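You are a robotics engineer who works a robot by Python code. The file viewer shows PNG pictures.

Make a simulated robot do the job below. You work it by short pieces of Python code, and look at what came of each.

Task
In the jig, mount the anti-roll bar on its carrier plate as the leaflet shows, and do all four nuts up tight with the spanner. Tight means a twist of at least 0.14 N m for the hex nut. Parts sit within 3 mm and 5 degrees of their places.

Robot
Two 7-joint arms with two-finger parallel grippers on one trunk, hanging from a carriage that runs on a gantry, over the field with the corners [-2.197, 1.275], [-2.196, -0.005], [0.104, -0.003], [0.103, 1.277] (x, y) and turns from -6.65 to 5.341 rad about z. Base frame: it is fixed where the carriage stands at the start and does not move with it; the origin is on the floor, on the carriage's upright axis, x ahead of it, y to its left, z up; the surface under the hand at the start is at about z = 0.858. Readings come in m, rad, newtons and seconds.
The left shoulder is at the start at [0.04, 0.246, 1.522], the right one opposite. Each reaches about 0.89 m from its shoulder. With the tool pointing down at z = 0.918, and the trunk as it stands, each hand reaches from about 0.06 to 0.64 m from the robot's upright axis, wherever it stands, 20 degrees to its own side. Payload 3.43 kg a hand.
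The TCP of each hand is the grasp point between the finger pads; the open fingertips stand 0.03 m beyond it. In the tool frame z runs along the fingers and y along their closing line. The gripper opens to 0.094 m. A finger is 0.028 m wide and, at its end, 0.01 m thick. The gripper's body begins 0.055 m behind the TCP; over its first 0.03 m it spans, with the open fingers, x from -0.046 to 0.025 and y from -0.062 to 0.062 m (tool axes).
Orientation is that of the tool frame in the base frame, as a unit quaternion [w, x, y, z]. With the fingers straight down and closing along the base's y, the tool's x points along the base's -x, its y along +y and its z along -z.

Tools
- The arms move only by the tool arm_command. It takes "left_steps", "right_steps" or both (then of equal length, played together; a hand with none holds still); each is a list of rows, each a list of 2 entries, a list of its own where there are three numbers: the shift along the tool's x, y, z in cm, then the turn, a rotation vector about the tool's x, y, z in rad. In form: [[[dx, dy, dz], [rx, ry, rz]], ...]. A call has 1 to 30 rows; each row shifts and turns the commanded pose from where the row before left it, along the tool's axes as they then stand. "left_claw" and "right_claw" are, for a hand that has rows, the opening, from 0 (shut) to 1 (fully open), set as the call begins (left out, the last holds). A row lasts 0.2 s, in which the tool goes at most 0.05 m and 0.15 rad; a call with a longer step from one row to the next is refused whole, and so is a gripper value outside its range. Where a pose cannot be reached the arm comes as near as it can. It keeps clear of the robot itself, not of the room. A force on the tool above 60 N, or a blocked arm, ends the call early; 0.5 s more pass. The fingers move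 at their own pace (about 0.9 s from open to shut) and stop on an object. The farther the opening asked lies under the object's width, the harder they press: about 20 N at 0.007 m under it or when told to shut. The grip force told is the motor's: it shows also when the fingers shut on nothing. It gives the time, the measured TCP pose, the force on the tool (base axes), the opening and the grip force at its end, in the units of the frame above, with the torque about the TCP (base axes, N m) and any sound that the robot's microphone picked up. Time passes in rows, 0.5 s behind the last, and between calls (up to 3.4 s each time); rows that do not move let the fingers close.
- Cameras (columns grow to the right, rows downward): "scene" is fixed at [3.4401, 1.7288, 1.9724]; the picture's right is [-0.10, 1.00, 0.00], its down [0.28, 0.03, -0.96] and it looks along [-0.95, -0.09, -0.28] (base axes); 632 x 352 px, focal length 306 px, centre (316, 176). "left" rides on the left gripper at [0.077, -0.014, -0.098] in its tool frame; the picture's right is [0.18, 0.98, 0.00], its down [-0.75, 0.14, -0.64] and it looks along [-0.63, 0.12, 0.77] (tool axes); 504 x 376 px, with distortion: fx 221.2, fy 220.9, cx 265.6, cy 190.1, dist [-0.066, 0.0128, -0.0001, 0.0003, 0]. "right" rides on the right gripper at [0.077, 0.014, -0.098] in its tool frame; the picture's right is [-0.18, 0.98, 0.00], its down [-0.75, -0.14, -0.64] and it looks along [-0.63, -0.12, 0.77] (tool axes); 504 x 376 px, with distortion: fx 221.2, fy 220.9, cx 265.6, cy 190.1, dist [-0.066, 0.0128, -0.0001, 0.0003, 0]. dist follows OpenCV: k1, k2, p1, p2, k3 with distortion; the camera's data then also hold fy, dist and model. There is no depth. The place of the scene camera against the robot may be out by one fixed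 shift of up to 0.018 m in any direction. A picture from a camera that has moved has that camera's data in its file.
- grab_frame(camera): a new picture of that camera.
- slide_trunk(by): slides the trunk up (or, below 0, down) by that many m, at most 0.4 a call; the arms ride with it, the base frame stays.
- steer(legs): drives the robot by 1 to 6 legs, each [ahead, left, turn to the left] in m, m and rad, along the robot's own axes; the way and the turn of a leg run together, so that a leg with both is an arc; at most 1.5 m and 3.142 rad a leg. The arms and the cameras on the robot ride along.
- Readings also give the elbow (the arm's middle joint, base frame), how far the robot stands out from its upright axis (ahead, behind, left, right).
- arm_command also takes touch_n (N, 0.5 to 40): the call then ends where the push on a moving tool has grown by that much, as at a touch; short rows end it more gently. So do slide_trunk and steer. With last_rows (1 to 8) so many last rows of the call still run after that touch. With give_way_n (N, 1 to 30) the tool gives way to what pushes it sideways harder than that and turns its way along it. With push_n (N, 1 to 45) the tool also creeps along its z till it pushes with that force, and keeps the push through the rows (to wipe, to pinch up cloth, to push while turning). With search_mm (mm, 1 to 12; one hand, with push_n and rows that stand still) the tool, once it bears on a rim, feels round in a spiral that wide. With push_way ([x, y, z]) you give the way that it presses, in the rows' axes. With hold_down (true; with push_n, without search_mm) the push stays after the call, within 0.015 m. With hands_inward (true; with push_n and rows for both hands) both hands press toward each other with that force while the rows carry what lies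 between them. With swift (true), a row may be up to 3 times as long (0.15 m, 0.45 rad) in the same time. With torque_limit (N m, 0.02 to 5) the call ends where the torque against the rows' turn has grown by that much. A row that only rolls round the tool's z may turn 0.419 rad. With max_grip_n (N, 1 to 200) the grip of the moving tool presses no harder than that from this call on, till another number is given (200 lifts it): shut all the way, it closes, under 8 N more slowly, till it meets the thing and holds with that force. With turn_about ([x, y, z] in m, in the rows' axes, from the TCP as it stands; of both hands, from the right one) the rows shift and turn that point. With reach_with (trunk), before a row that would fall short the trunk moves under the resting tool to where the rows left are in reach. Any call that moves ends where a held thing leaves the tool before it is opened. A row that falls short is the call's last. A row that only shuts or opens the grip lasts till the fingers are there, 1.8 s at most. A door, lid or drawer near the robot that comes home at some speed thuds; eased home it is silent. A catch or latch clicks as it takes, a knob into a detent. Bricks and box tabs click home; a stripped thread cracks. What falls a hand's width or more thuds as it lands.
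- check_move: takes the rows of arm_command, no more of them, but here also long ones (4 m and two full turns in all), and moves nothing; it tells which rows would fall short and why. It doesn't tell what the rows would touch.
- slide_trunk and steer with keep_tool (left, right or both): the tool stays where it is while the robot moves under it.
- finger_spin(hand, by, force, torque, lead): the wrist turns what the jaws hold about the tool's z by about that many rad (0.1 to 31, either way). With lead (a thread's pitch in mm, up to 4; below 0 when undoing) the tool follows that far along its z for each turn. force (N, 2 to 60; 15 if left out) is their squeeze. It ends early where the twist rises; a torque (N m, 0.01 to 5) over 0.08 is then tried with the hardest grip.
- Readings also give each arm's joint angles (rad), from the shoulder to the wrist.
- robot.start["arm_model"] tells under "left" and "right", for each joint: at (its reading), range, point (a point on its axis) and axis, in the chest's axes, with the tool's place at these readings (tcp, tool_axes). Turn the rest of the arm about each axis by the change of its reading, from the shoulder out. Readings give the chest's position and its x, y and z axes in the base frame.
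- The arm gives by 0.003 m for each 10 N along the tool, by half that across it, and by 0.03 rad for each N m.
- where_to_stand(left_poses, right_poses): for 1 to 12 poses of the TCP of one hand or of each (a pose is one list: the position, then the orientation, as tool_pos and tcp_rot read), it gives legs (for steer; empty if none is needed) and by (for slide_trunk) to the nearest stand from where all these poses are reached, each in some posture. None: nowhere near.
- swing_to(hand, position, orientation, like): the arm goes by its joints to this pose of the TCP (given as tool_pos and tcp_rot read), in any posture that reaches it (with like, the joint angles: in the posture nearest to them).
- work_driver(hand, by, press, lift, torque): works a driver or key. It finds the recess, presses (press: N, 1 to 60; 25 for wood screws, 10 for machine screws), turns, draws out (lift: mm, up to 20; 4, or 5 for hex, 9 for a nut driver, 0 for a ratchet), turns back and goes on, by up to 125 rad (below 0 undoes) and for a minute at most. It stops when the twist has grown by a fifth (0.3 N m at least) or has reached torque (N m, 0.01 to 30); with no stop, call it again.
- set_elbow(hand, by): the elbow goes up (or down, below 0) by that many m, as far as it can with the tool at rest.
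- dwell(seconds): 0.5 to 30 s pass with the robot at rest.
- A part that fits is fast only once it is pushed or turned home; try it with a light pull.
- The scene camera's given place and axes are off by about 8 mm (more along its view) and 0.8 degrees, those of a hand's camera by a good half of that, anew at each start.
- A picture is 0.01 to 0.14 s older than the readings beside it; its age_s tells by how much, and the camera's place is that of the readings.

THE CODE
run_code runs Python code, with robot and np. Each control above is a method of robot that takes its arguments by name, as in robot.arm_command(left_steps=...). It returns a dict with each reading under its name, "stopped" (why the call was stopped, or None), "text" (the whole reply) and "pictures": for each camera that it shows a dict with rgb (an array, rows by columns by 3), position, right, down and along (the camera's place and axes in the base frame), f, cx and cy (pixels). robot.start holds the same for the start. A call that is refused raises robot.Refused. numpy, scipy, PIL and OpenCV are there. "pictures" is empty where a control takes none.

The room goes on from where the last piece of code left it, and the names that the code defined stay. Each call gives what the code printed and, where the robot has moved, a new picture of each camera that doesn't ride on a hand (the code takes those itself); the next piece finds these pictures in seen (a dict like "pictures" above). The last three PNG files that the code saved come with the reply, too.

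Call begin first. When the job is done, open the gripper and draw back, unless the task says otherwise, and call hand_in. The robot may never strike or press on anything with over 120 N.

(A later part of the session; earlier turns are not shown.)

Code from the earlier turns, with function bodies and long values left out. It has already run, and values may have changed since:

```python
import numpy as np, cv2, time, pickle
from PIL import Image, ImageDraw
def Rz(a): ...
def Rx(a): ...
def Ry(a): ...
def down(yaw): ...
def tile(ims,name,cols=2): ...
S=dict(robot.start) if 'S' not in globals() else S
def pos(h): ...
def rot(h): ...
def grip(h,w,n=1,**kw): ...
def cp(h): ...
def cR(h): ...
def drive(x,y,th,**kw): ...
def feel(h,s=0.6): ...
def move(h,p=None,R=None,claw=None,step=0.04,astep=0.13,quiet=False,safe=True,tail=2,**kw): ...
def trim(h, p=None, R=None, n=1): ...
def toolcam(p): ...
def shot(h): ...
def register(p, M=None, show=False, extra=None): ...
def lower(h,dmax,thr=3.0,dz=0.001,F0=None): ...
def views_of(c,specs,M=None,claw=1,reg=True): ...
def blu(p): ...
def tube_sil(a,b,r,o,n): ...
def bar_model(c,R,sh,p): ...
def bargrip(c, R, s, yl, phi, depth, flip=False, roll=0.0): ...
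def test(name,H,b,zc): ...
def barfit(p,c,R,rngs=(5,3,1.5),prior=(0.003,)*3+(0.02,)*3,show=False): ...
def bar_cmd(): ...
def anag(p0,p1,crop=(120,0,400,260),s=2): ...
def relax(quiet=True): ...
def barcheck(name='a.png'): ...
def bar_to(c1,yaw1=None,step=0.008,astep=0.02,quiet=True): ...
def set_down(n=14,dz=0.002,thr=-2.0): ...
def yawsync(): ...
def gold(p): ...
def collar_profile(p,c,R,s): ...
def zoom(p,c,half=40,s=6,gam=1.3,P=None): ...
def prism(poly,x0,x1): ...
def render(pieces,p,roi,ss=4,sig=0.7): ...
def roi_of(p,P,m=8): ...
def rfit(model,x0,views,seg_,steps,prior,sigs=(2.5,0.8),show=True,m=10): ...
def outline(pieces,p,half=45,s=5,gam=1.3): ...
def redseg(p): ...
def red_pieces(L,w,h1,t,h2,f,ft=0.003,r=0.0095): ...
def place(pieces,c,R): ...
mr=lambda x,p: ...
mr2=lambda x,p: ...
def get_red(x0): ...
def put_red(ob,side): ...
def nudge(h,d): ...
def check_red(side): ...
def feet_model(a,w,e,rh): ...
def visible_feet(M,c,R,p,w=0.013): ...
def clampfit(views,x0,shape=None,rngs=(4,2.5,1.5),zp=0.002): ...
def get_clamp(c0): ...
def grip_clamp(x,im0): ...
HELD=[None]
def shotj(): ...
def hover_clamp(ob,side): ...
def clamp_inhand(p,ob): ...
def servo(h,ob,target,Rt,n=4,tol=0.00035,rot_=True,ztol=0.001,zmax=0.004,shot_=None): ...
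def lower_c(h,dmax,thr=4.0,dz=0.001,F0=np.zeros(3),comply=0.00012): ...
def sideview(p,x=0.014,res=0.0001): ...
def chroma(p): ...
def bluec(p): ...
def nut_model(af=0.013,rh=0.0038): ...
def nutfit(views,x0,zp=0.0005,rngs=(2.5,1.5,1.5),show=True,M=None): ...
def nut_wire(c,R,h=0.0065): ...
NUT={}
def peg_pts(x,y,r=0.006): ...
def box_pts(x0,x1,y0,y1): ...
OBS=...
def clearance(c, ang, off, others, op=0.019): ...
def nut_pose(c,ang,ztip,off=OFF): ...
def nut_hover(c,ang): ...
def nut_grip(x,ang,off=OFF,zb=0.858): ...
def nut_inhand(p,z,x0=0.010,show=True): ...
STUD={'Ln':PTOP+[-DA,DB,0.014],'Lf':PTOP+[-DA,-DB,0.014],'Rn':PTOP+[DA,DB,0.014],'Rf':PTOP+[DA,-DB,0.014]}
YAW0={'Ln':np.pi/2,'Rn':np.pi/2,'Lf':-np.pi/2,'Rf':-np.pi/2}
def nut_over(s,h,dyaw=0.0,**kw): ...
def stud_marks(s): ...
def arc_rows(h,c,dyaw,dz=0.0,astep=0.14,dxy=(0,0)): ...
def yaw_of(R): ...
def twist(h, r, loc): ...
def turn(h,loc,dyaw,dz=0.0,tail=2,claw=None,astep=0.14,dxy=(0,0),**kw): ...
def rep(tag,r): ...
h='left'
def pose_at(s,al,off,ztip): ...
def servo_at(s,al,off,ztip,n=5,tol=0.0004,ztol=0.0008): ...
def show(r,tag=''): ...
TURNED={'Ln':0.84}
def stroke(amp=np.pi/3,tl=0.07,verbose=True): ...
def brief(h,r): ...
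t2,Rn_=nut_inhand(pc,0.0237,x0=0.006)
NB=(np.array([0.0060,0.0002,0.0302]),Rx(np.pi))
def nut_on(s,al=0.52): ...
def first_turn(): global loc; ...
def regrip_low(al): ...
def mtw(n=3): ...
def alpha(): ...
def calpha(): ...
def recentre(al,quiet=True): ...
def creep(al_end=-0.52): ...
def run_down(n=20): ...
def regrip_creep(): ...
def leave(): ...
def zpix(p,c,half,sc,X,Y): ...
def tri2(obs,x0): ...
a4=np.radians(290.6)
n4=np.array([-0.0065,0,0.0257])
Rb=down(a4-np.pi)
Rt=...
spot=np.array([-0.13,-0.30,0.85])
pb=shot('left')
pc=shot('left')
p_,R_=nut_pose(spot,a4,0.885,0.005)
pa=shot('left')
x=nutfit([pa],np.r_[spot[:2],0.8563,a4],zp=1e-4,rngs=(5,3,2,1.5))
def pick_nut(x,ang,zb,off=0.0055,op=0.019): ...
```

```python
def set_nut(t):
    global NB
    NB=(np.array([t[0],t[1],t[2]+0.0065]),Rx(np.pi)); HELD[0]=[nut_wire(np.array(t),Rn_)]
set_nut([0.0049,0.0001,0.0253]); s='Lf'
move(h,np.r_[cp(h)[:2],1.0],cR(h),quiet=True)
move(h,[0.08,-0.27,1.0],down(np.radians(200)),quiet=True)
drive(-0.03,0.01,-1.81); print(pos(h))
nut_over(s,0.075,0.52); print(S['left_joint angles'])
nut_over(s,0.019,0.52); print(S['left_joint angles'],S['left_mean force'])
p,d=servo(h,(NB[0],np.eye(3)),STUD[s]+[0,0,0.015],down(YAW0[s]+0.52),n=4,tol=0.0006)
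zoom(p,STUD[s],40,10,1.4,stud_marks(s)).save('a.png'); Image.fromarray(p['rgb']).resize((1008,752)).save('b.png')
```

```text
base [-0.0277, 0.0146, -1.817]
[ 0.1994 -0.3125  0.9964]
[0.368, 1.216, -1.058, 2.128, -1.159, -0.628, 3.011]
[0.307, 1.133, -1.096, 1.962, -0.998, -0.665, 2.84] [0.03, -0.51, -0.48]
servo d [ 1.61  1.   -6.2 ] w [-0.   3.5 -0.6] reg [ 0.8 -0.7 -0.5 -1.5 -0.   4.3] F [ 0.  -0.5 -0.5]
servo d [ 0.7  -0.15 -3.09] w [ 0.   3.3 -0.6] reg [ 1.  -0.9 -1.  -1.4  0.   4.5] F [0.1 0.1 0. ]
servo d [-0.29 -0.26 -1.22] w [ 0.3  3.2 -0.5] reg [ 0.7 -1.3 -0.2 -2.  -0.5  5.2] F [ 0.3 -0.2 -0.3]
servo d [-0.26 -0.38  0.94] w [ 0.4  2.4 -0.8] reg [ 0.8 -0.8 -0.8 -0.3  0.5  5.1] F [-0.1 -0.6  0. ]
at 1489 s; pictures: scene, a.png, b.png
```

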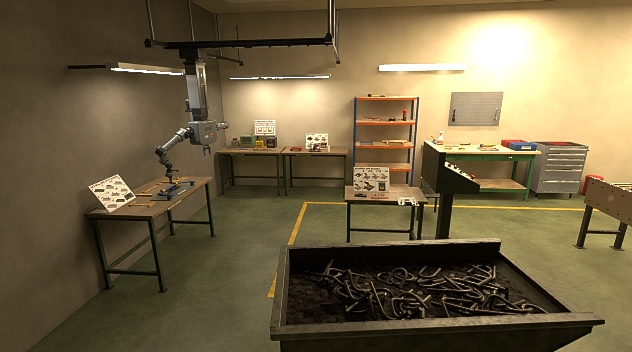

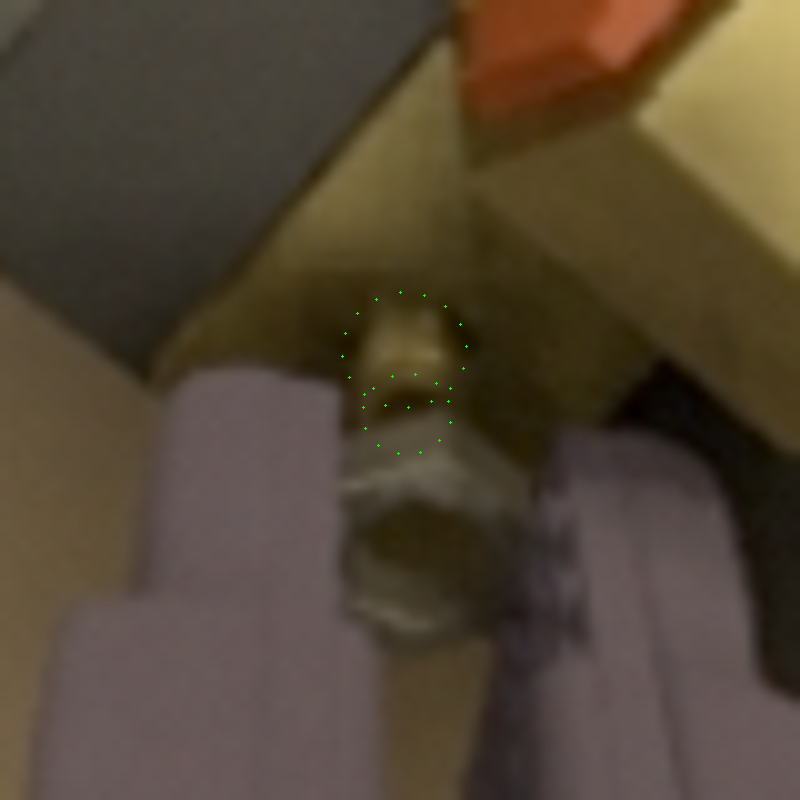

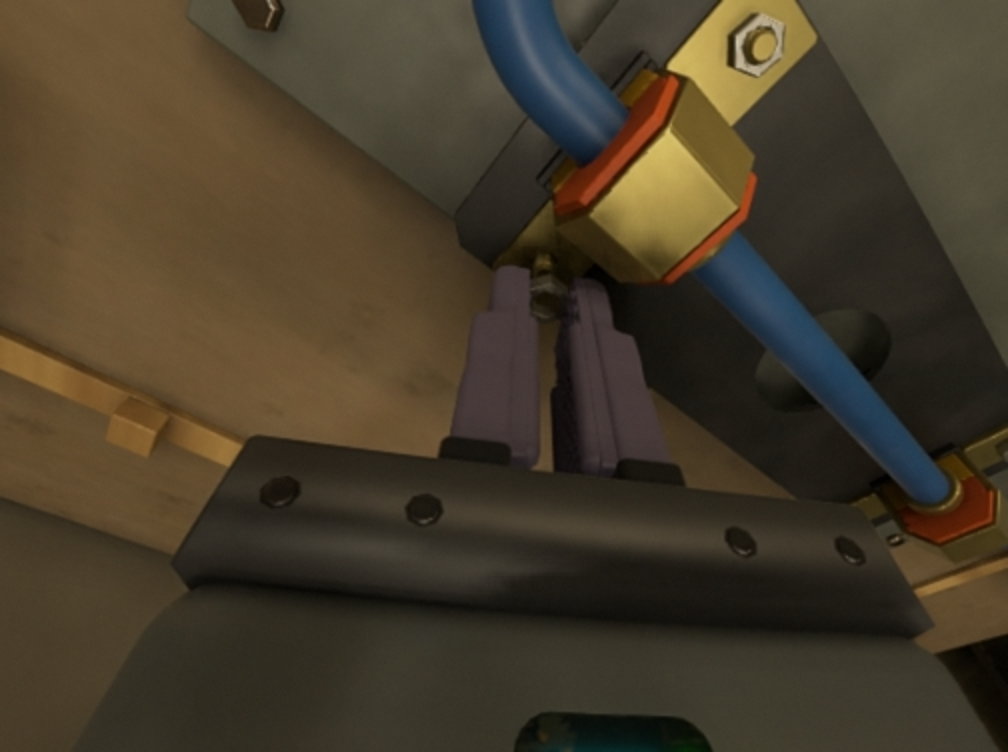

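```python
p=nut_on(s)
c=p['gp']+p['gR']@NB[0]
if c[2]<STUD[s][2]-0.0018: print(first_turn())
print(S['left_joint angles'])
```

```text
servo d [-0.39  0.38 -0.07] w [ 0.8  1.6 -0.9] reg [ 0.6 -0.8 -0.  -0.6 -2.   5. ] F [-0.3  0.1  0. ]
servo d [-0.31 -0.77 -0.03] w [ 0.   2.4 -0.7] reg [ 1.5  0.1 -0.8 -0.4 -0.4  7. ] F [0.2 0.2 0.2]
servo d [-0.43  0.35 -0.06] w [ 1.1  1.6 -0.8] reg [ 0.8 -0.3 -0.5 -1.  -0.7  4.8] F [0.  0.1 0.1]
servo d [-0.44  0.23 -0.02] w [ 1.5  1.5 -1.2] reg [ 0.7 -0.4 -0.4 -0.4 -0.6  4.3] F [-0.   0.1 -0.1]
servo d [ 0.28 -0.34 -0.75] w [ 1.9  2.2 -0.9] reg [ 0.9 -0.5 -0.9 -0.8 -0.9  5. ] F [ 0.1 -0.1 -0.4]
servo d [ 1.11 -0.37 -0.73] w [ 1.1  2.8 -0.5] reg [ 1.7 -0.5 -0.9 -1.6 -0.4  5.5] F [-0.1  0.1  0.1]
0 [ 0.3 -0.7 -0.3] [-0.26  0.46  1.5 ] 0.0122
1 [ 0.  -0.4  0.1] [-0.25  0.88  1.07] 0.0122
2 [ 0.3 -0.4 -0.3] [-0.2   0.89 -0.03] 0.0122
3 [ 0.6 -1.  -0.2] [-0.02  0.53 -0.98] 0.0122
4 [-0.3 -2.6 -0.3] [ 0.24  0.63 -0.95] 0.0122
5 [-0.6 -1.4  1.7] [ 0.18  0.25 -2.47] 0.0122
6 [-0.7 -1.4  1.5] [ 0.17  0.22 -2.45] 0.0122
7 [ 1.6 -0.6  3.1] [ 0.19  0.2  -2.52] 0.0122
 al 0.370 F [-0.1  1.5  2.9] tw -0.068 M [0.1, 0.02, -0.07] op 0.0122 c [ 2.2 -0.6  3.5] cc [ 0.4 -0.7  2.1] 
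 al 0.218 F [0.1 2.7 4.3] tw 0.023 M [0.1, 0.0, 0.02] op 0.0122 c [ 0.6 -0.3  3.9] cc [ 0.4 -0.7  2. ] 
 al 0.072 F [-0.6  1.8  3.5] tw 0.017 M [0.06, 0.06, 0.02] op 0.0122 c [ 1.8 -0.4  4.2] cc [ 0.4 -0.7  2. ] 
 al -0.078 F [0.9 1.3 0.8] tw 0.014 M [0.09, -0.03, 0.01] op 0.0122 c [ 1.3 -0.4  2.9] cc [ 0.4 -0.7  2. ] 
 al -0.234 F [0.  3.2 3.1] tw -0.003 M [0.05, -0.03, 0.0] op 0.0122 c [ 0.7 -0.3  3.5] cc [ 0.4 -0.7  2. ] 
 al -0.377 F [1.6 1.  0. ] tw -0.024 M [0.01, -0.07, -0.03] op 0.0122 c [ 1.9 -1.   2.6] cc [ 0.4 -0.3  2. ] 
 al -0.528 F [2.3 1.7 3.4] tw 0.005 M [0.03, -0.05, 0.0] op 0.0122 c [ 1.2 -0.7  3.2] cc [ 0.4 -0.3  1.9] 
pull [1.85, 1.12, 3.31] [ 0.2216 -0.317   0.927 ]
pull [2.4, 0.28, -0.18] [ 0.2216 -0.317   0.927 ]
pull [1.96, 1.28, -3.04] [ 0.2216 -0.317   0.927 ]
[2.07, 1.24, 2.53]
True
[0.401, 1.107, -1.258, 1.895, -0.901, -0.649, 1.759]
at 1515 s; pictures: scene, a.png
```

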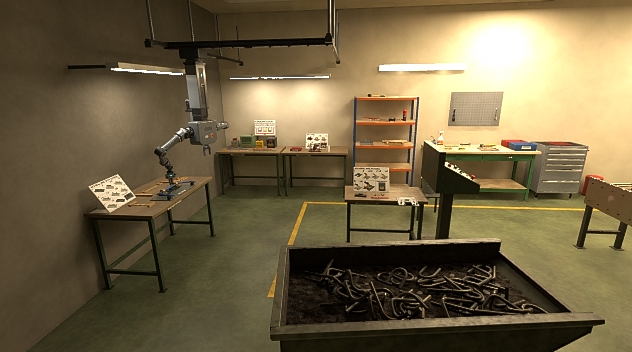

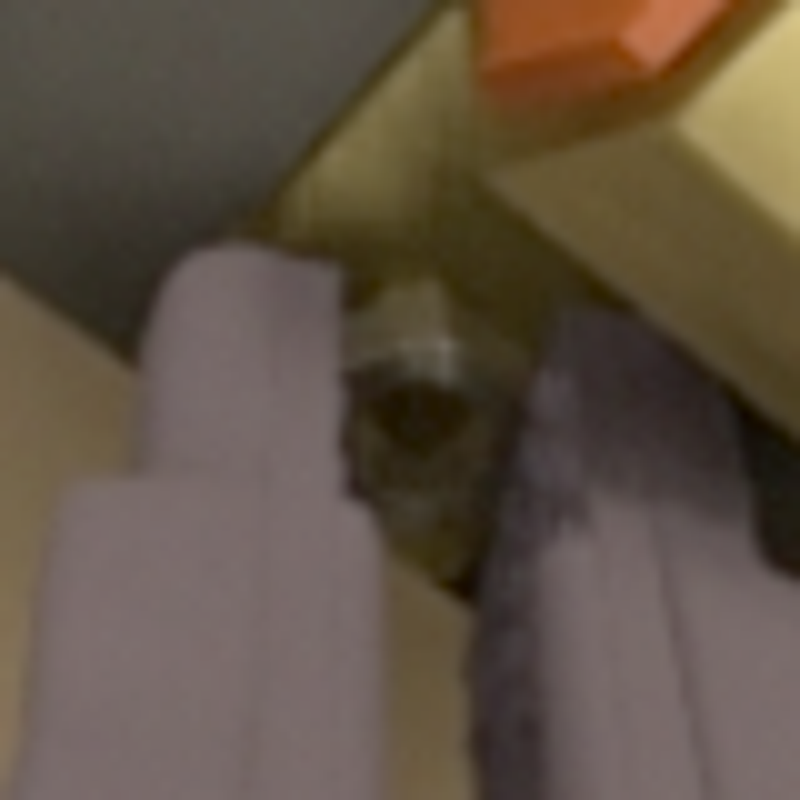

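```python
loc=np.array([0.0055,0,0.025])
regrip_low(-0.52)
res=run_down(15); print(res)
p=shotj(); zoom(p,STUD[s],40,10,1.8).save('b.png')
```

```text
lowered 3 steps; z 0.9215 F [-0.16 -0.3   0.08]
servo d [ 1.48  0.18 -1.6 ] w [ 0.4  2.4 11.9] reg [ 1.3 -0.5  0.4 -0.3  0.5  3.4] F [-0.5 -0.5  0.1]
servo d [-0.06 -0.14 -0.57] w [0.6 2.7 2.9] reg [ 0.8 -0.3  0.1 -0.2  0.5  3.2] F [-0.3 -0.2  0.2]
   rc d [-0.07 -0.13 -0.59] w  -> [-0.1 -0.1 -0.6] 1
   rc d [-0.51 -0.29 -1.66] w  -> [-0.4 -0.   0. ] 2
   rc d [0.9  2.75 0.12] w [5. -> [ 0.  -0.3  0.2] 3
   rc d [-1.78 -0.43  0.11] w  -> [ 0.5 -0.1  0.3] 2
   rc d [ 1.88  2.45 -0.51] w  -> [ 0.3 -0.3 -0.2] 4
2.68 al -0.519 F [ 1.8 -1.   2.3] tw 0.001 M [-0.01, -0.02, -0.01] op 0.0121 c [ 1.7 -0.3 -2.8] cc [ 1.2  1.  -2.7] 
None
at 1630 s; pictures: scene, b.png
```

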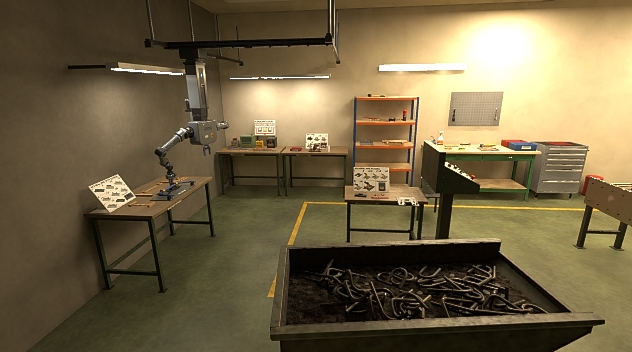

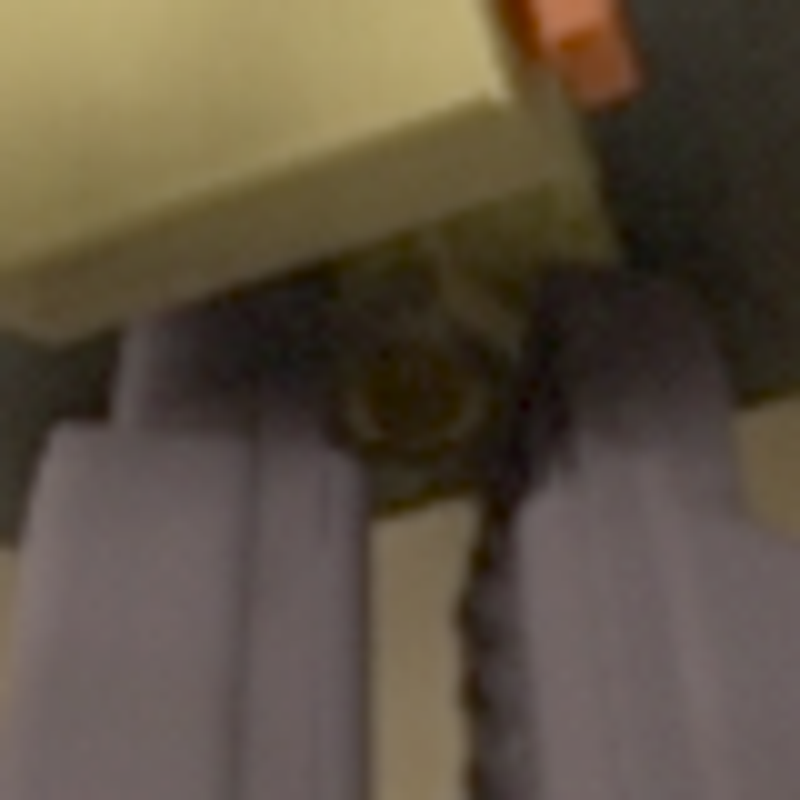

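```python
res=run_down(19); print(res,TURNED[s]/2/np.pi)
if res=='snug': p=leave()
```

```text
rc d [ 1.17 -0.65  0.18] w  -> [ 0.1  0.4 -0.8] 2
   rc d [ 0.66 -0.04  0.94] w  -> [ 0.7 -0.   0.9] 1
   rc d [ 1.57  0.9  -0.57] w  -> [ 0.4 -0.4 -0.7] 3
   rc d [-1.08 -1.05  0.41] w  -> [-0.1  0.2 -0.6] 3
   rc d [ 0.07  2.89 -0.29] w  -> [ 0.1  0.6 -0.2] 2
  (off by 0.0027 m 0.076 rad)
   left pos [0.2219, -0.3192, 0.9208] F [0.4, 0.0, -0.2] M [0.03, -0.06, -0.01] op 0.0122 | stopped: stopped in row 9 (left hand): the torque grew by the amount asked; the commanded pose is now the measured one
stop 5.00 al -0.435 F [1.7 0.8 0.4] tw -0.004 M [0.03, -0.06, -0.01] op 0.0122 c [ 1.4 -2.1 -3. ] cc [ 1.4 -2.1 -3. ] stopped in row 9 (left hand): the torque grew by the amount asked; the commanded pose is now the measured one
   tw 0.072 0.020 al -0.51
   tw 0.100 0.035 al -0.52
snug 5.017836596085492
fit [ 0.223  -0.3124  0.8951 -0.5027] n [48] med 0.41
nut at z=.895: [ 0.1  -0.29] yaw -0.5027046056097957
at 1743 s; pictures: scene, a.png
```

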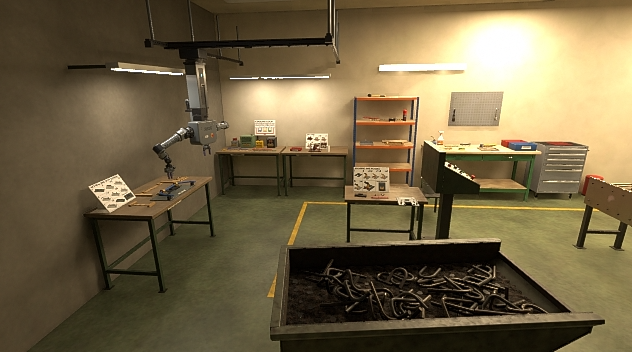

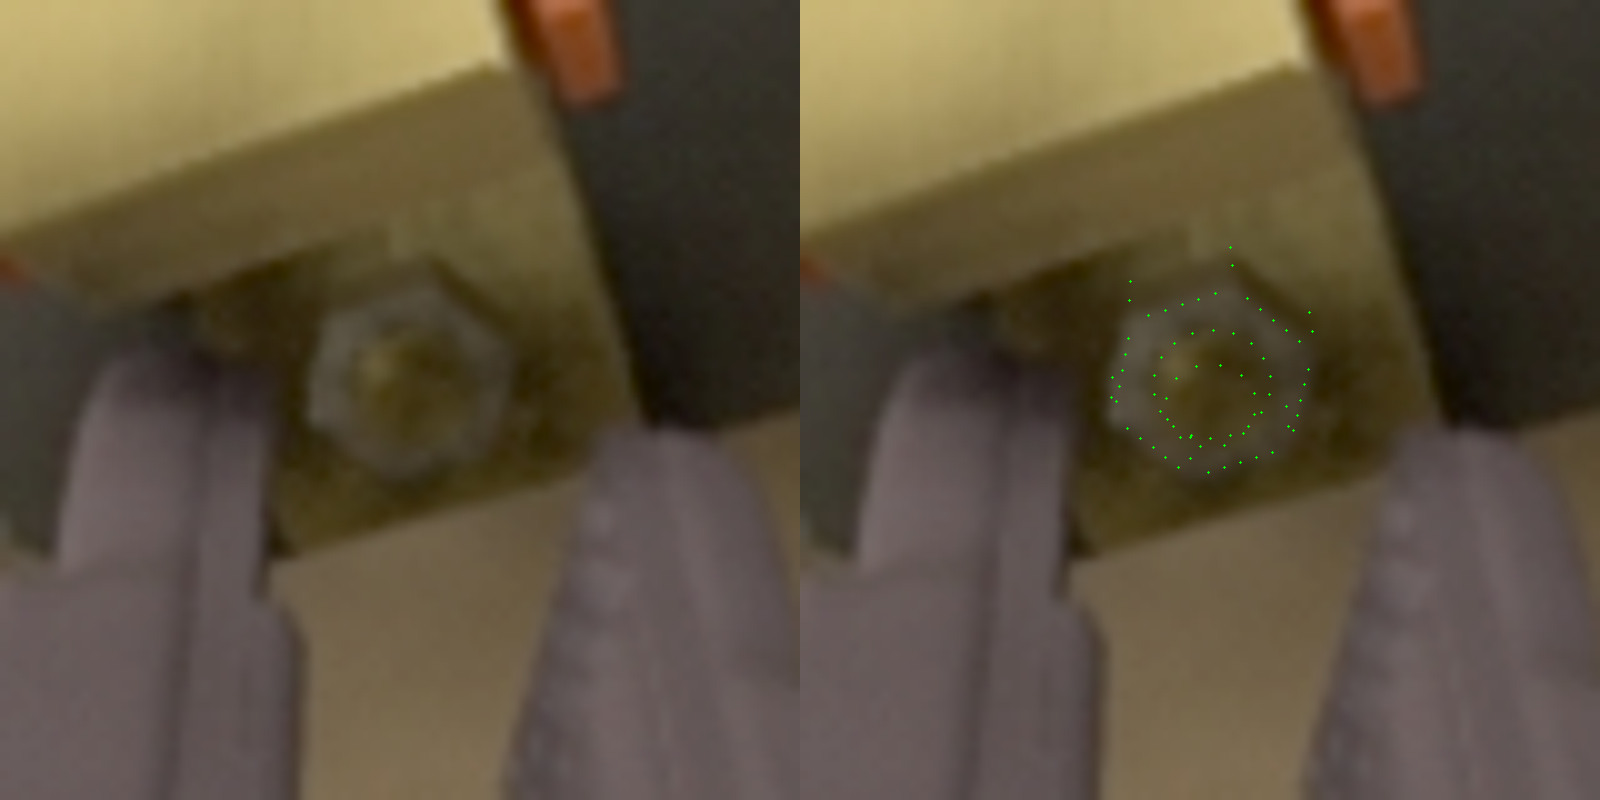

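```python
print(len(OBS),[ (o.mean(0).round(4),len(o)) for o in OBS])
OBS2=[o for o in OBS if not (np.linalg.norm(o.mean(0)-[-0.155,-0.384])<0.004)]
print(len(OBS2)); OBS[:]=OBS2
for off in (0.005,0.007,0.0085):
  for op in (0.017,0.019):
    print(off,op,[(round(np.degrees(NUT[3][3]+np.pi/2+k*np.pi/3)%360),round(1000*clearance(NUT[3],NUT[3][3]+np.pi/2+k*np.pi/3,off,[],op),1)) for k in range(6)])
```

```text
7 [(array([-0.068 , -0.3738]), 24), (array([-0.113 , -0.3738]), 24), (array([-0.158 , -0.3738]), 24), (array([-0.203 , -0.3738]), 24), (array([-0.0955, -0.446 ]), 150), (array([-0.1775, -0.446 ]), 150), (array([-0.1425, -0.4445]), 150)]
7
0.005 0.017 [(115, np.float64(0.0)), (175, np.float64(0.0)), (235, np.float64(0.0)), (295, np.float64(0.0)), (355, np.float64(0.0)), (55, np.float64(0.0))]
0.005 0.019 [(115, np.float64(0.0)), (175, np.float64(0.0)), (235, np.float64(0.0)), (295, np.float64(0.0)), (355, np.float64(0.0)), (55, np.float64(0.0))]
0.007 0.017 [(115, np.float64(0.0)), (175, np.float64(0.0)), (235, np.float64(0.0)), (295, np.float64(0.0)), (355, np.float64(0.0)), (55, np.float64(0.0))]
0.007 0.019 [(115, np.float64(0.0)), (175, np.float64(0.0)), (235, np.float64(0.0)), (295, np.float64(0.0)), (355, np.float64(0.0)), (55, np.float64(0.0))]
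0.0085 0.017 [(115, np.float64(0.0)), (175, np.float64(0.0)), (235, np.float64(0.0)), (295, np.float64(0.0)), (355, np.float64(0.0)), (55, np.float64(1.1))]
0.0085 0.019 [(115, np.float64(0.0)), (175, np.float64(0.0)), (235, np.float64(0.0)), (295, np.float64(0.0)), (355, np.float64(0.0)), (55, np.float64(1.1))]
at 1743 s; pictures: none, as the robot has not moved
```

```python
move(h,[0.08,-0.27,1.0],down(np.radians(180)),quiet=True)
move(h,[0.03,-0.30,1.0],down(np.radians(90)),quiet=True)
drive(-0.15,0.048,-1.81)
a3=NUT[3][3]+np.pi; off=-0.005
p_,R_=nut_pose(NUT[3],a3,0.93,off); move(h,p_,R_,claw=0.021/0.094,quiet=True)
p_,R_=nut_pose(NUT[3],a3,0.881,off); move(h,p_,R_,quiet=True,step=0.015); trim(h)
for i in range(3):
    pa=shot('left'); y=nutfit([pa],np.r_[NUT[3][:2],0.8643,NUT[3][3]],zp=1e-4); l=pa['eR'].T@(y[:3]-pa['ep']); print(l)
    e=np.array([l[0]-off,l[1],0])
    if np.linalg.norm(e)<0.0008: break
    nudge(h,0.8*pa['eR']@e)
F0=feel(h); F=lower_c(h,0.020,1.5,dz=0.002,F0=F0,comply=0)
pb=shot('left'); print(pb['eR'].T@(y[:3]-pb['ep']),pb['ep'])
tile([zoom(p,y[:3],45,8,1.5,nut_wire(y[:3],Rz(y[3]))) for p in (pa,pb)],'a.png')
```

```text
base [-0.1528, 0.0415, -1.808]
trim (array([ 2.2, -0.2, -0.5]), array([ 1.1,  1.8, -1. ]))
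fit [-0.1237 -0.3812  0.8643  0.4361] n [43] med 0.17
[-0.0042  0.0002  0.047 ]
lowered 10 steps; z 0.8904 F [ 0.3  -0.17 -0.17]
[-0.0064  0.0007  0.0268] [-0.1292 -0.3845  0.8911]
at 1765 s; pictures: scene, a.png
```

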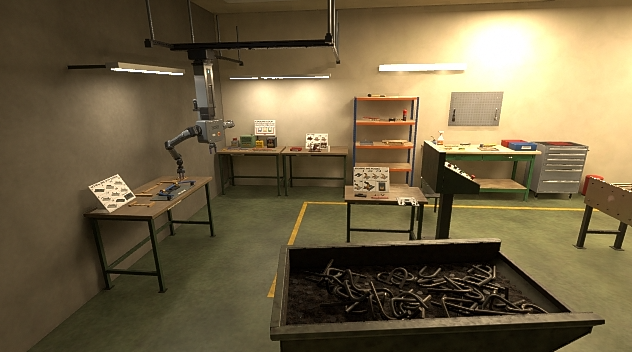

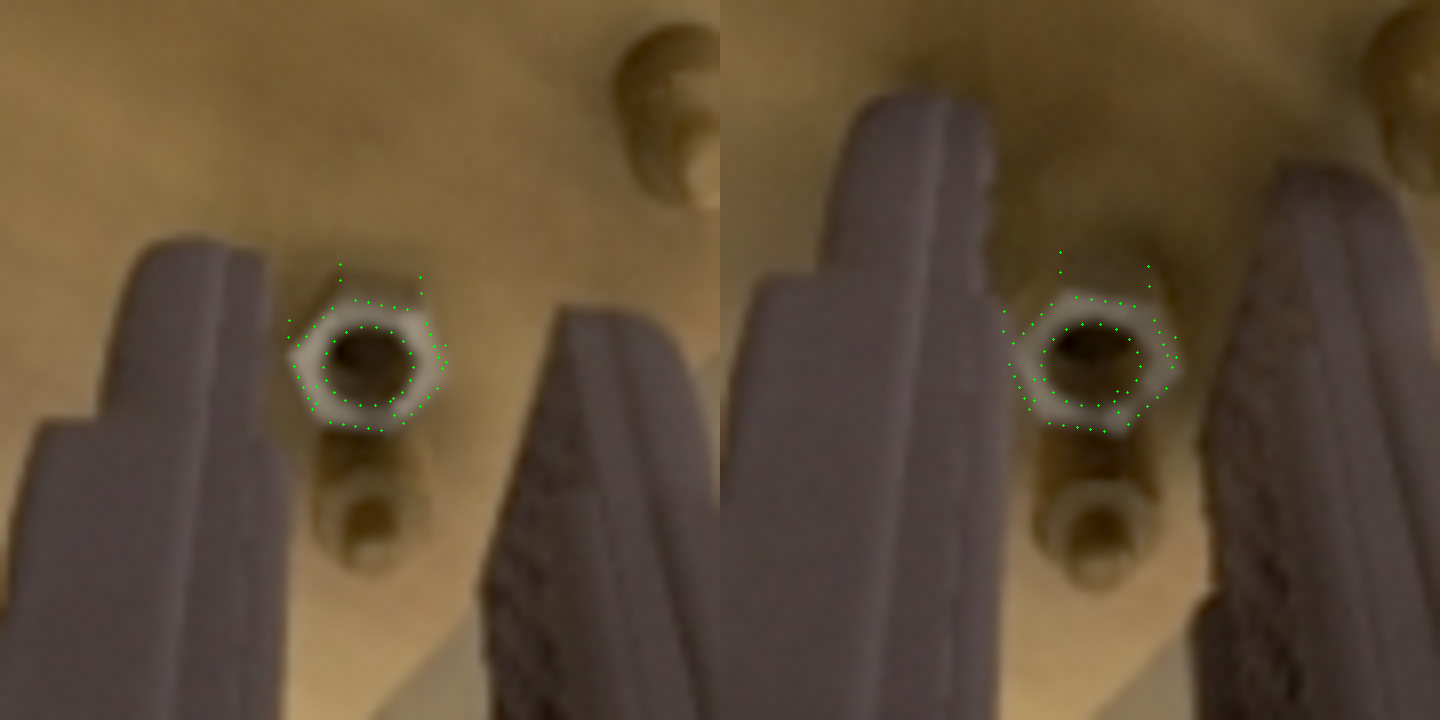

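```python
nudge(h,(0,0,-0.001)); r=grip(h,0,3,max_grip_n=8); assert 0.012<S['left_opening']<0.0155
n3=np.array([-0.0064,0,pos(h)[2]-0.858])
move(h,cp(h)+[0,0,0.04],cR(h),quiet=True,step=0.008,safe=False); print(S['left_opening'])
pa=shot('left')
Rb=down(np.radians(80))
move(h,spot+[0,0,0.05]-Rb@n3,Rb,quiet=True); move(h,spot+[0,0,0.007]-Rb@n3,Rb,quiet=True,step=0.01); print(S['left_opening'])
F=lower_c(h,0.012,1.2,dz=0.001,F0=feel(h),comply=0); print(pos(h)+rot(h)@n3)
grip(h,0.022,3,quiet=True); move(h,cp(h)+[0,0,0.03],cR(h),quiet=True,step=0.01,safe=False); feel(h)
pb=shot('left'); x=nutfit([pb],np.r_[spot[:2],0.8563,np.radians(260)],zp=1e-4,rngs=(5,3,2,1.5)); print(x)
tile([zoom(toolcam(pa),n3,40,9,1.5),zoom(pb,x[:3],40,9,1.5,nut_wire(x[:3],Rz(x[3])))],'a.png')
```

```text
left pos [-0.1317, -0.3844, 0.8898] F [-0.03, -0.09, -0.11] M [0.01, 0.0, 0.01] op 0.0146 | stopped: None
0.0146
0.0146
lowered 8 steps; z 0.8818 F [ 0.07 -0.06  1.61]
[-0.1307 -0.2999  0.85  ]
fit [-0.132  -0.3     0.8563  4.5456] n [45] med 0.15
[-0.132  -0.3     0.8563  4.5456]
at 1783 s; pictures: scene, a.png
```

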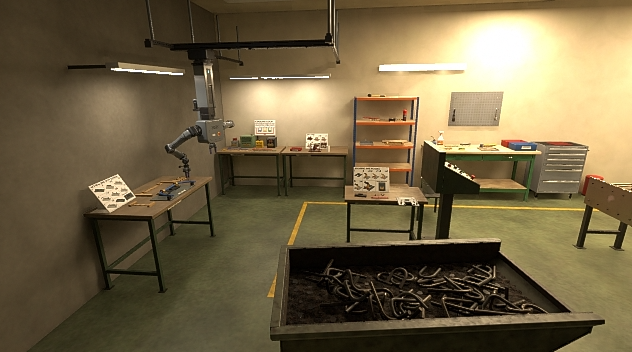

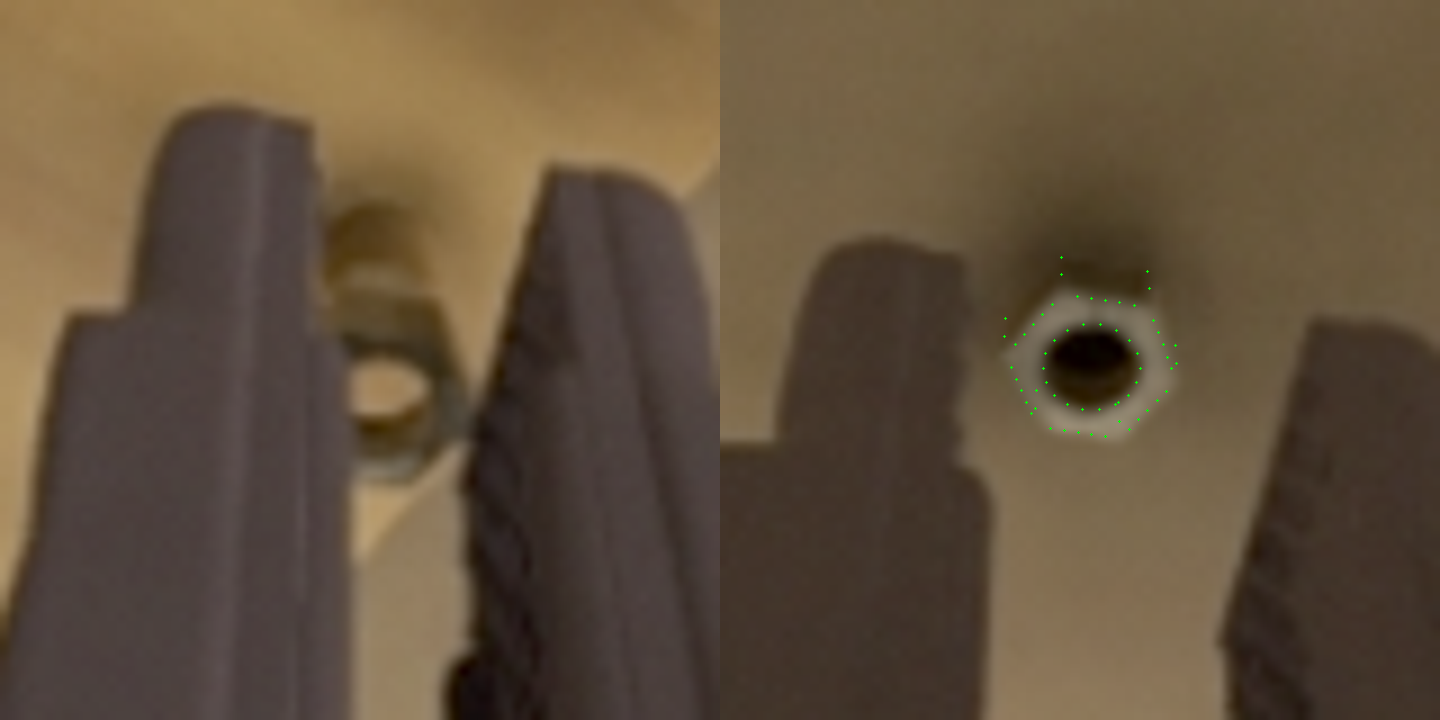

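```python
t=pick_nut(x,x[3]+np.radians(30),0.850)
```

```text
nut in tool [ 6.3  -1.62 34.52] dyaw -0.023
nut in tool [ 5.45 -0.6  33.87] dyaw -0.016
lowered 11 steps; z 0.8805 F [0.3  0.59 3.27]
   left pos [-0.1333, -0.2951, 0.8814] F [-0.31, -0.24, 0.39] M [-0.02, -0.01, 0.01] op 0.0122 | stopped: None
[-0.33 -0.27  0.6 ]
fit [-0.1316 -0.3002  0.8563  3.578 ] n [16] med 0.10
nut in tool [0.0056 0.0003 0.0244]
fit [0.0054 0.0002] n [27] med 0.28
[0.0054 0.0002 0.0244] 0.024400000000000012 0.0122
at 1801 s; pictures: scene, a.png
```

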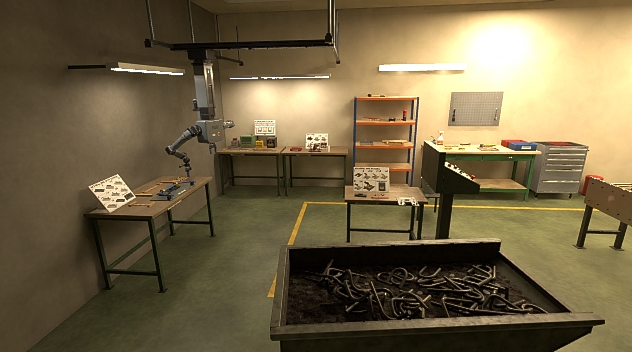

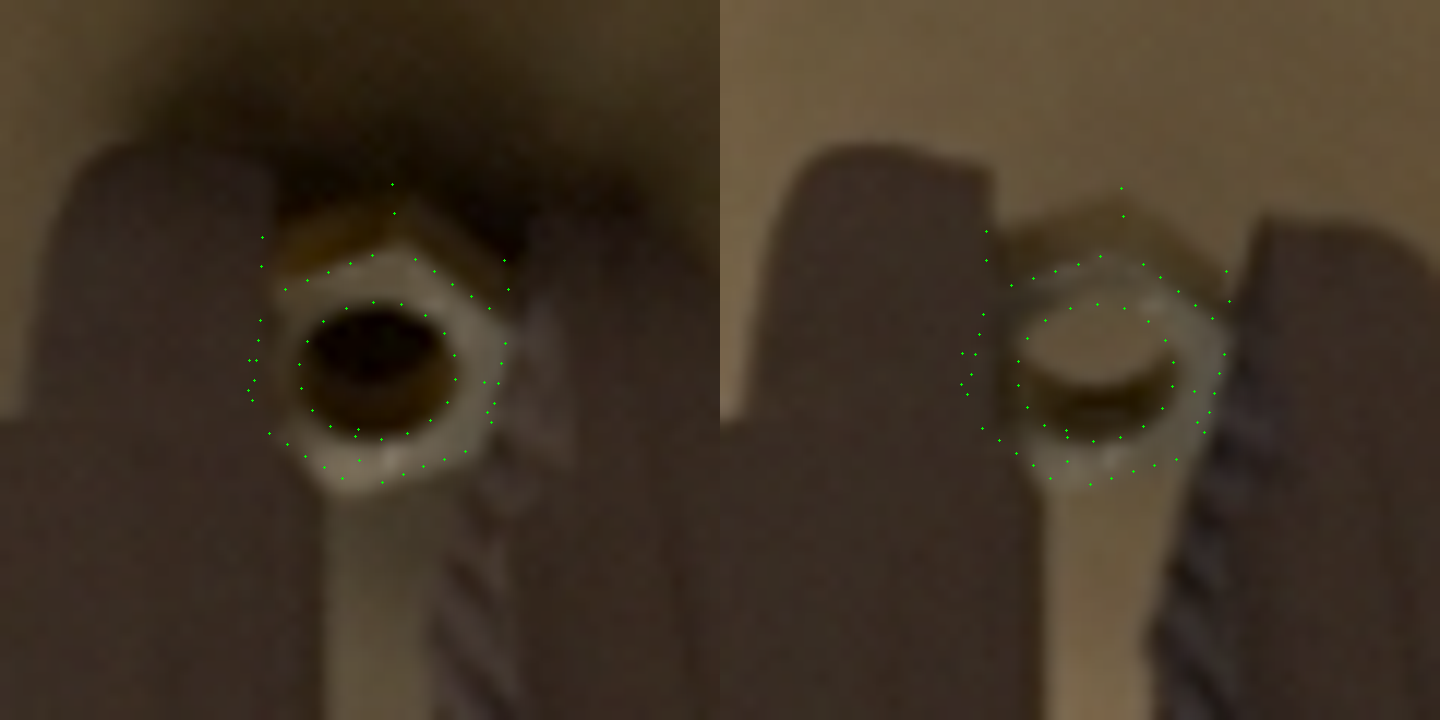

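```python
set_nut([0.0054,0.0002,0.0244]); s='Rf'
move(h,np.r_[cp(h)[:2],1.0],cR(h),quiet=True)
move(h,[0.12,-0.25,1.0],down(np.radians(200)),quiet=True)
drive(0.095,0.01,-1.81); print(pos(h))
nut_over(s,0.075,0.52); print(S['left_joint angles'])
nut_over(s,0.022,0.52); print(S['left_joint angles'],S['left_mean force'],S['left_elbow'])
p,d=servo(h,(NB[0],np.eye(3)),STUD[s]+[0,0,0.015],down(YAW0[s]+0.52),n=4,tol=0.0006)
zoom(p,STUD[s],40,10,1.4,stud_marks(s)).save('a.png'); Image.fromarray(p['rgb']).resize((1008,752)).save('b.png')
```

```text
base [0.0947, 0.011, -1.807]
[ 0.3635 -0.2784  1.0012]
[0.689, 1.552, -1.56, 2.011, -0.754, -0.344, 2.639]
[0.62, 1.431, -1.597, 1.859, -0.637, -0.346, 2.58] [0.28, -0.45, -0.33] [0.6328, -0.2032, 1.4365]
servo d [-0.27  1.88 -5.71] w [-0.1 -2.8  2. ] reg [-0.   1.2 -0.8  0.3  0.8  4.2] F [ 0.3 -0.4 -0.3]
servo d [ 0.12 -0.17 -2.66] w [-0.1 -2.2  2.7] reg [ 0.1 -0.3 -0.7 -0.1  1.1  3.5] F [ 0.2  0.2 -0.3]
servo d [-0.02 -0.18 -0.56] w [-0.6 -2.7  1.9] reg [ 0.8  1.3 -0.7  0.4  0.9  4.3] F [ 0.1  0.1 -0.3]
at 1814 s; pictures: scene, a.png, b.png
```

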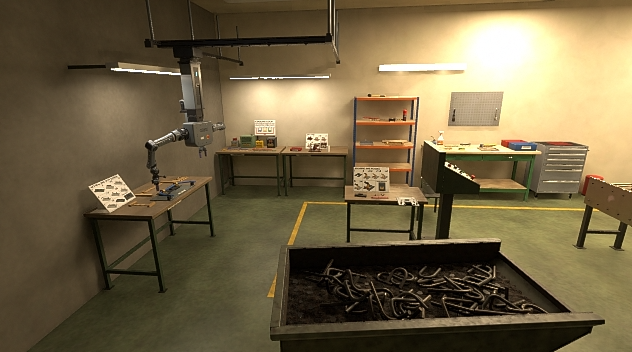

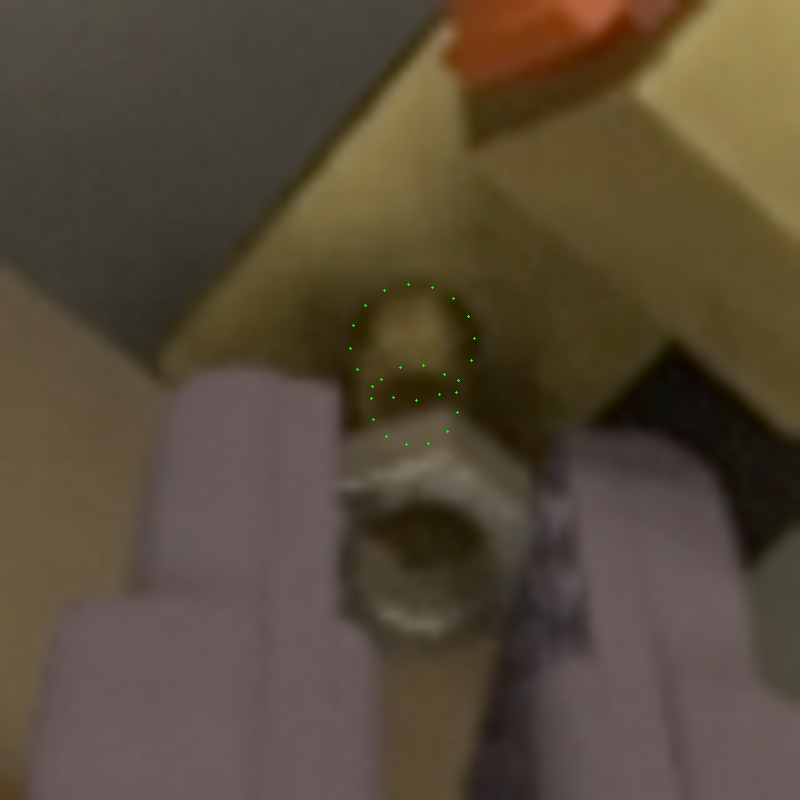

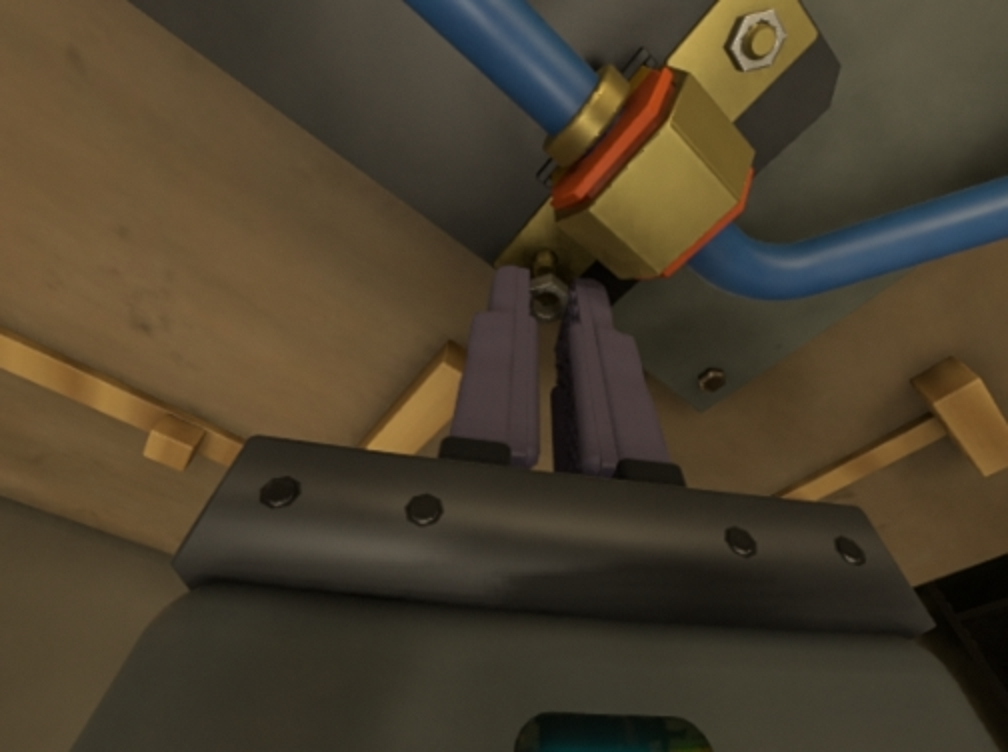

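```python
p=nut_on(s)
c=p['gp']+p['gR']@NB[0]
ok=False
if c[2]<STUD[s][2]-0.0018: ok=first_turn(); print(ok)
```

```text
servo d [-0.22 -0.92 -3.1 ] w [-1.3 -2.7  2.5] reg [0.7 0.1 0.3 0.2 0.5 1.9] F [ 0.2 -0.2 -0.2]
servo d [ 0.37 -0.08 -0.38] w [-0.8 -2.8  2.4] reg [ 0.1  0.7 -0.9  0.   0.9  4. ] F [ 0.2 -0.3 -0.3]
servo d [-0.59 -0.17 -1.42] w [-1.1 -2.6  2.9] reg [ 0.9  0.5 -0.6  0.1  0.8  3.6] F [-0.1 -0.3 -0.1]
servo d [ 0.49 -0.12  0.41] w [-0.1 -3.5  3.4] reg [ 0.9  1.1 -0.6  0.2  0.6  4.4] F [ 0.1  0.1 -0.2]
servo d [ 0.43  0.26 -0.17] w [-0.2 -3.6  3.1] reg [ 0.9  1.2 -0.7  0.2  0.6  4.2] F [-0.1 -0.2  0. ]
servo d [-1.    1.32  0.22] w [-1.  -3.2  2.2] reg [ 0.5  0.6 -0.5  0.1  0.8  4.2] F [ 0.4  0.  -0.2]
0 [-0.4 -0.5 -0.3] [ 0.64 -0.22  0.97] 0.0122
1 [-0.  -0.6 -0.2] [ 0.75 -0.31 -0.25] 0.0122
2 [-0.2 -0.5 -0.3] [-0.42 -0.4  -0.1 ] 0.0122
3 [-0.6  0.1 -0. ] [ 0.02 -0.73 -1.  ] 0.0122
4 [-0.5 -0.2 -0.5] [-0.18 -0.58 -1.88] 0.0122
5 [-0.3 -0.2 -0.3] [-0.17 -0.59 -1.89] 0.0122
6 [-1.  -0.1  0. ] [-0.22 -0.31 -3.02] 0.0122
7 [-2.8  0.5  6. ] [-0.27 -0.32 -3.04] 0.0122
 al 0.377 F [-1.5  0.3  2.8] tw 0.013 M [0.05, 0.04, 0.02] op 0.0122 c [ 0.2 -0.1  1.9] cc [-0.   0.1  1.1] 
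 al 0.221 F [-1.5  0.7  3. ] tw -0.007 M [0.06, 0.04, 0.0] op 0.0122 c [-0.3 -0.1  1.7] cc [-0.   0.1  1. ] 
 al 0.071 F [-1.8  2.3  7.1] tw 0.022 M [0.06, 0.04, 0.03] op 0.0122 c [-0.5  0.7  1.9] cc [-0.   0.1  1. ] 
 al -0.083 F [-1.7  0.8  6.5] tw -0.019 M [0.06, 0.02, -0.01] op 0.0122 c [0.8 0.1 0.7] cc [-0.   0.1  1. ] 
 al -0.224 F [-2.9  0.2  4.8] tw -0.005 M [0.0, 0.02, 0.01] op 0.0122 c [-0.5 -0.1  2.7] cc [-0.   0.1  1. ] 
 al -0.377 F [-2.8  1.5  5.5] tw -0.007 M [0.09, 0.05, 0.01] op 0.0122 c [-0.7  1.3  1.7] cc [-0.   0.1  1. ] 
 al -0.521 F [-2.   0.6  7. ] tw -0.001 M [0.06, 0.03, 0.01] op 0.0122 c [-0.2 -0.6  0.4] cc [-0.3  0.3  0.9] 
pull [-2.01, 1.75, 6.43] [ 0.4816 -0.3174  0.9242]
pull [-2.52, 0.49, 3.27] [ 0.4816 -0.3173  0.9242]
pull [-2.56, -0.6, -2.13] [ 0.4816 -0.3173  0.9243]
pull [-2.09, -0.92, -2.95] [ 0.4814 -0.3173  0.9243]
pull [-1.85, -1.06, -5.77] [ 0.4814 -0.3172  0.9243]
[-1.49, -0.87, -6.25]
True
at 1841 s; pictures: scene, a.png
```

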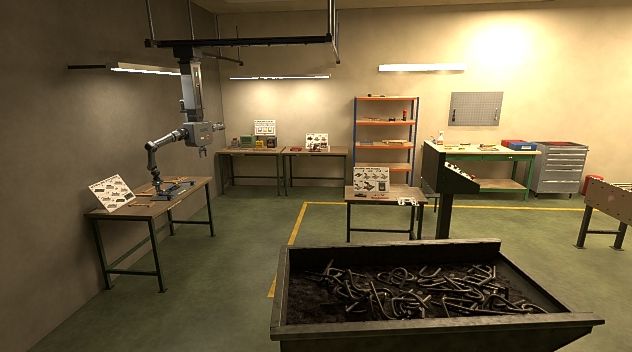

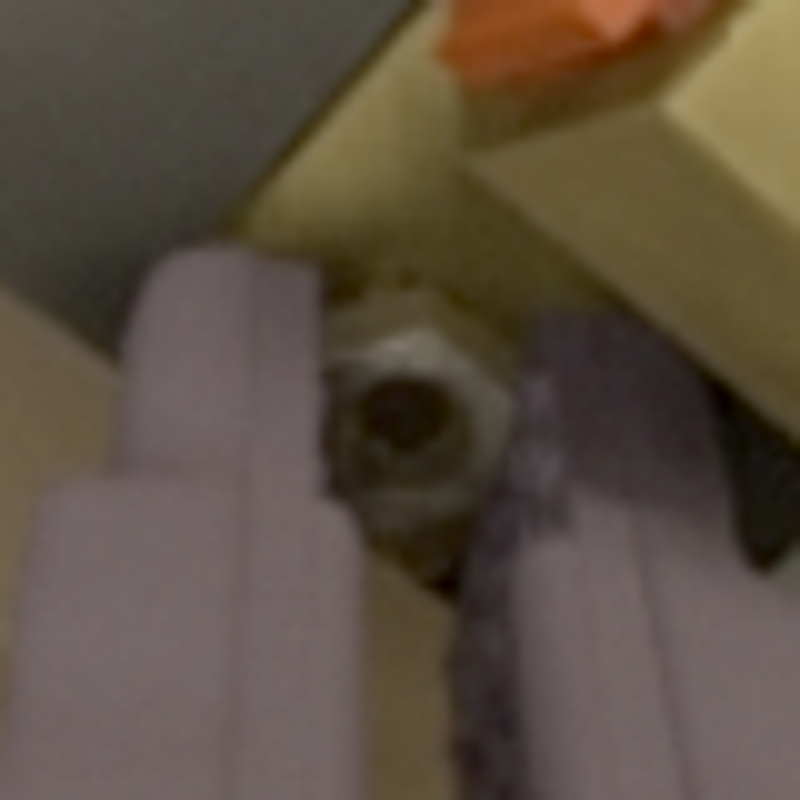

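```python
loc=np.array([0.0055,0,0.025])
regrip_low(-0.52)
res=run_down(15); print(res)
```

```text
lowered 3 steps; z 0.9238 F [ 0.22 -0.37  0.18]
servo d [-0.12  1.23 -2.98] w [-0.7  2.5 12.7] reg [-0.2 -0.4 -0.7 -0.9  2.3  1.4] F [ 0.1 -0.2  0.1]
servo d [0.06 0.18 0.07] w [-0.2  0.7 -2.4] reg [-0.5 -0.4 -1.4 -0.5  0.4  3.1] F [-0.3 -0.3 -0.1]
   rc d [0.23 0.37 0.05] w [-0 -> [0.2 0.4 0.1] 1
  (off by 0.0035 m 0.660 rad)
   left pos [0.4843, -0.3181, 0.9186] F [-0.3, 0.2, 0.7] M [0.02, -0.01, -0.01] op 0.0125 | stopped: stopped in row 4 (left hand): the torque grew by the amount asked; the commanded pose is now the measured one
stop 0.56 al 0.144 F [ 2.1  0.3 -0.1] tw 0.002 M [0.02, -0.01, -0.01] op 0.0125 c [-0.7 -0.6 -5.2] cc [-0.7 -0.6 -5.2] stopped in row 4 (left hand): the torque grew by the amount asked; the commanded pose is now the measured one
   tw 0.045 0.026 al -0.13
   tw 0.047 0.001 al -0.34
   rc d [0.13 0.97 0.79] w [ 3 -> [ 0.3 -0.1  0.8] 2
BACK touch al 0.528 F [-1.   1.   3.6] tw -0.012 M [0.04, 0.05, -0.01] op 0.0196 c [-0.4 -1.2 -6.2] cc [ 0.1 -0.  -4.8] 
touch
at 1881 s; pictures: scene
```

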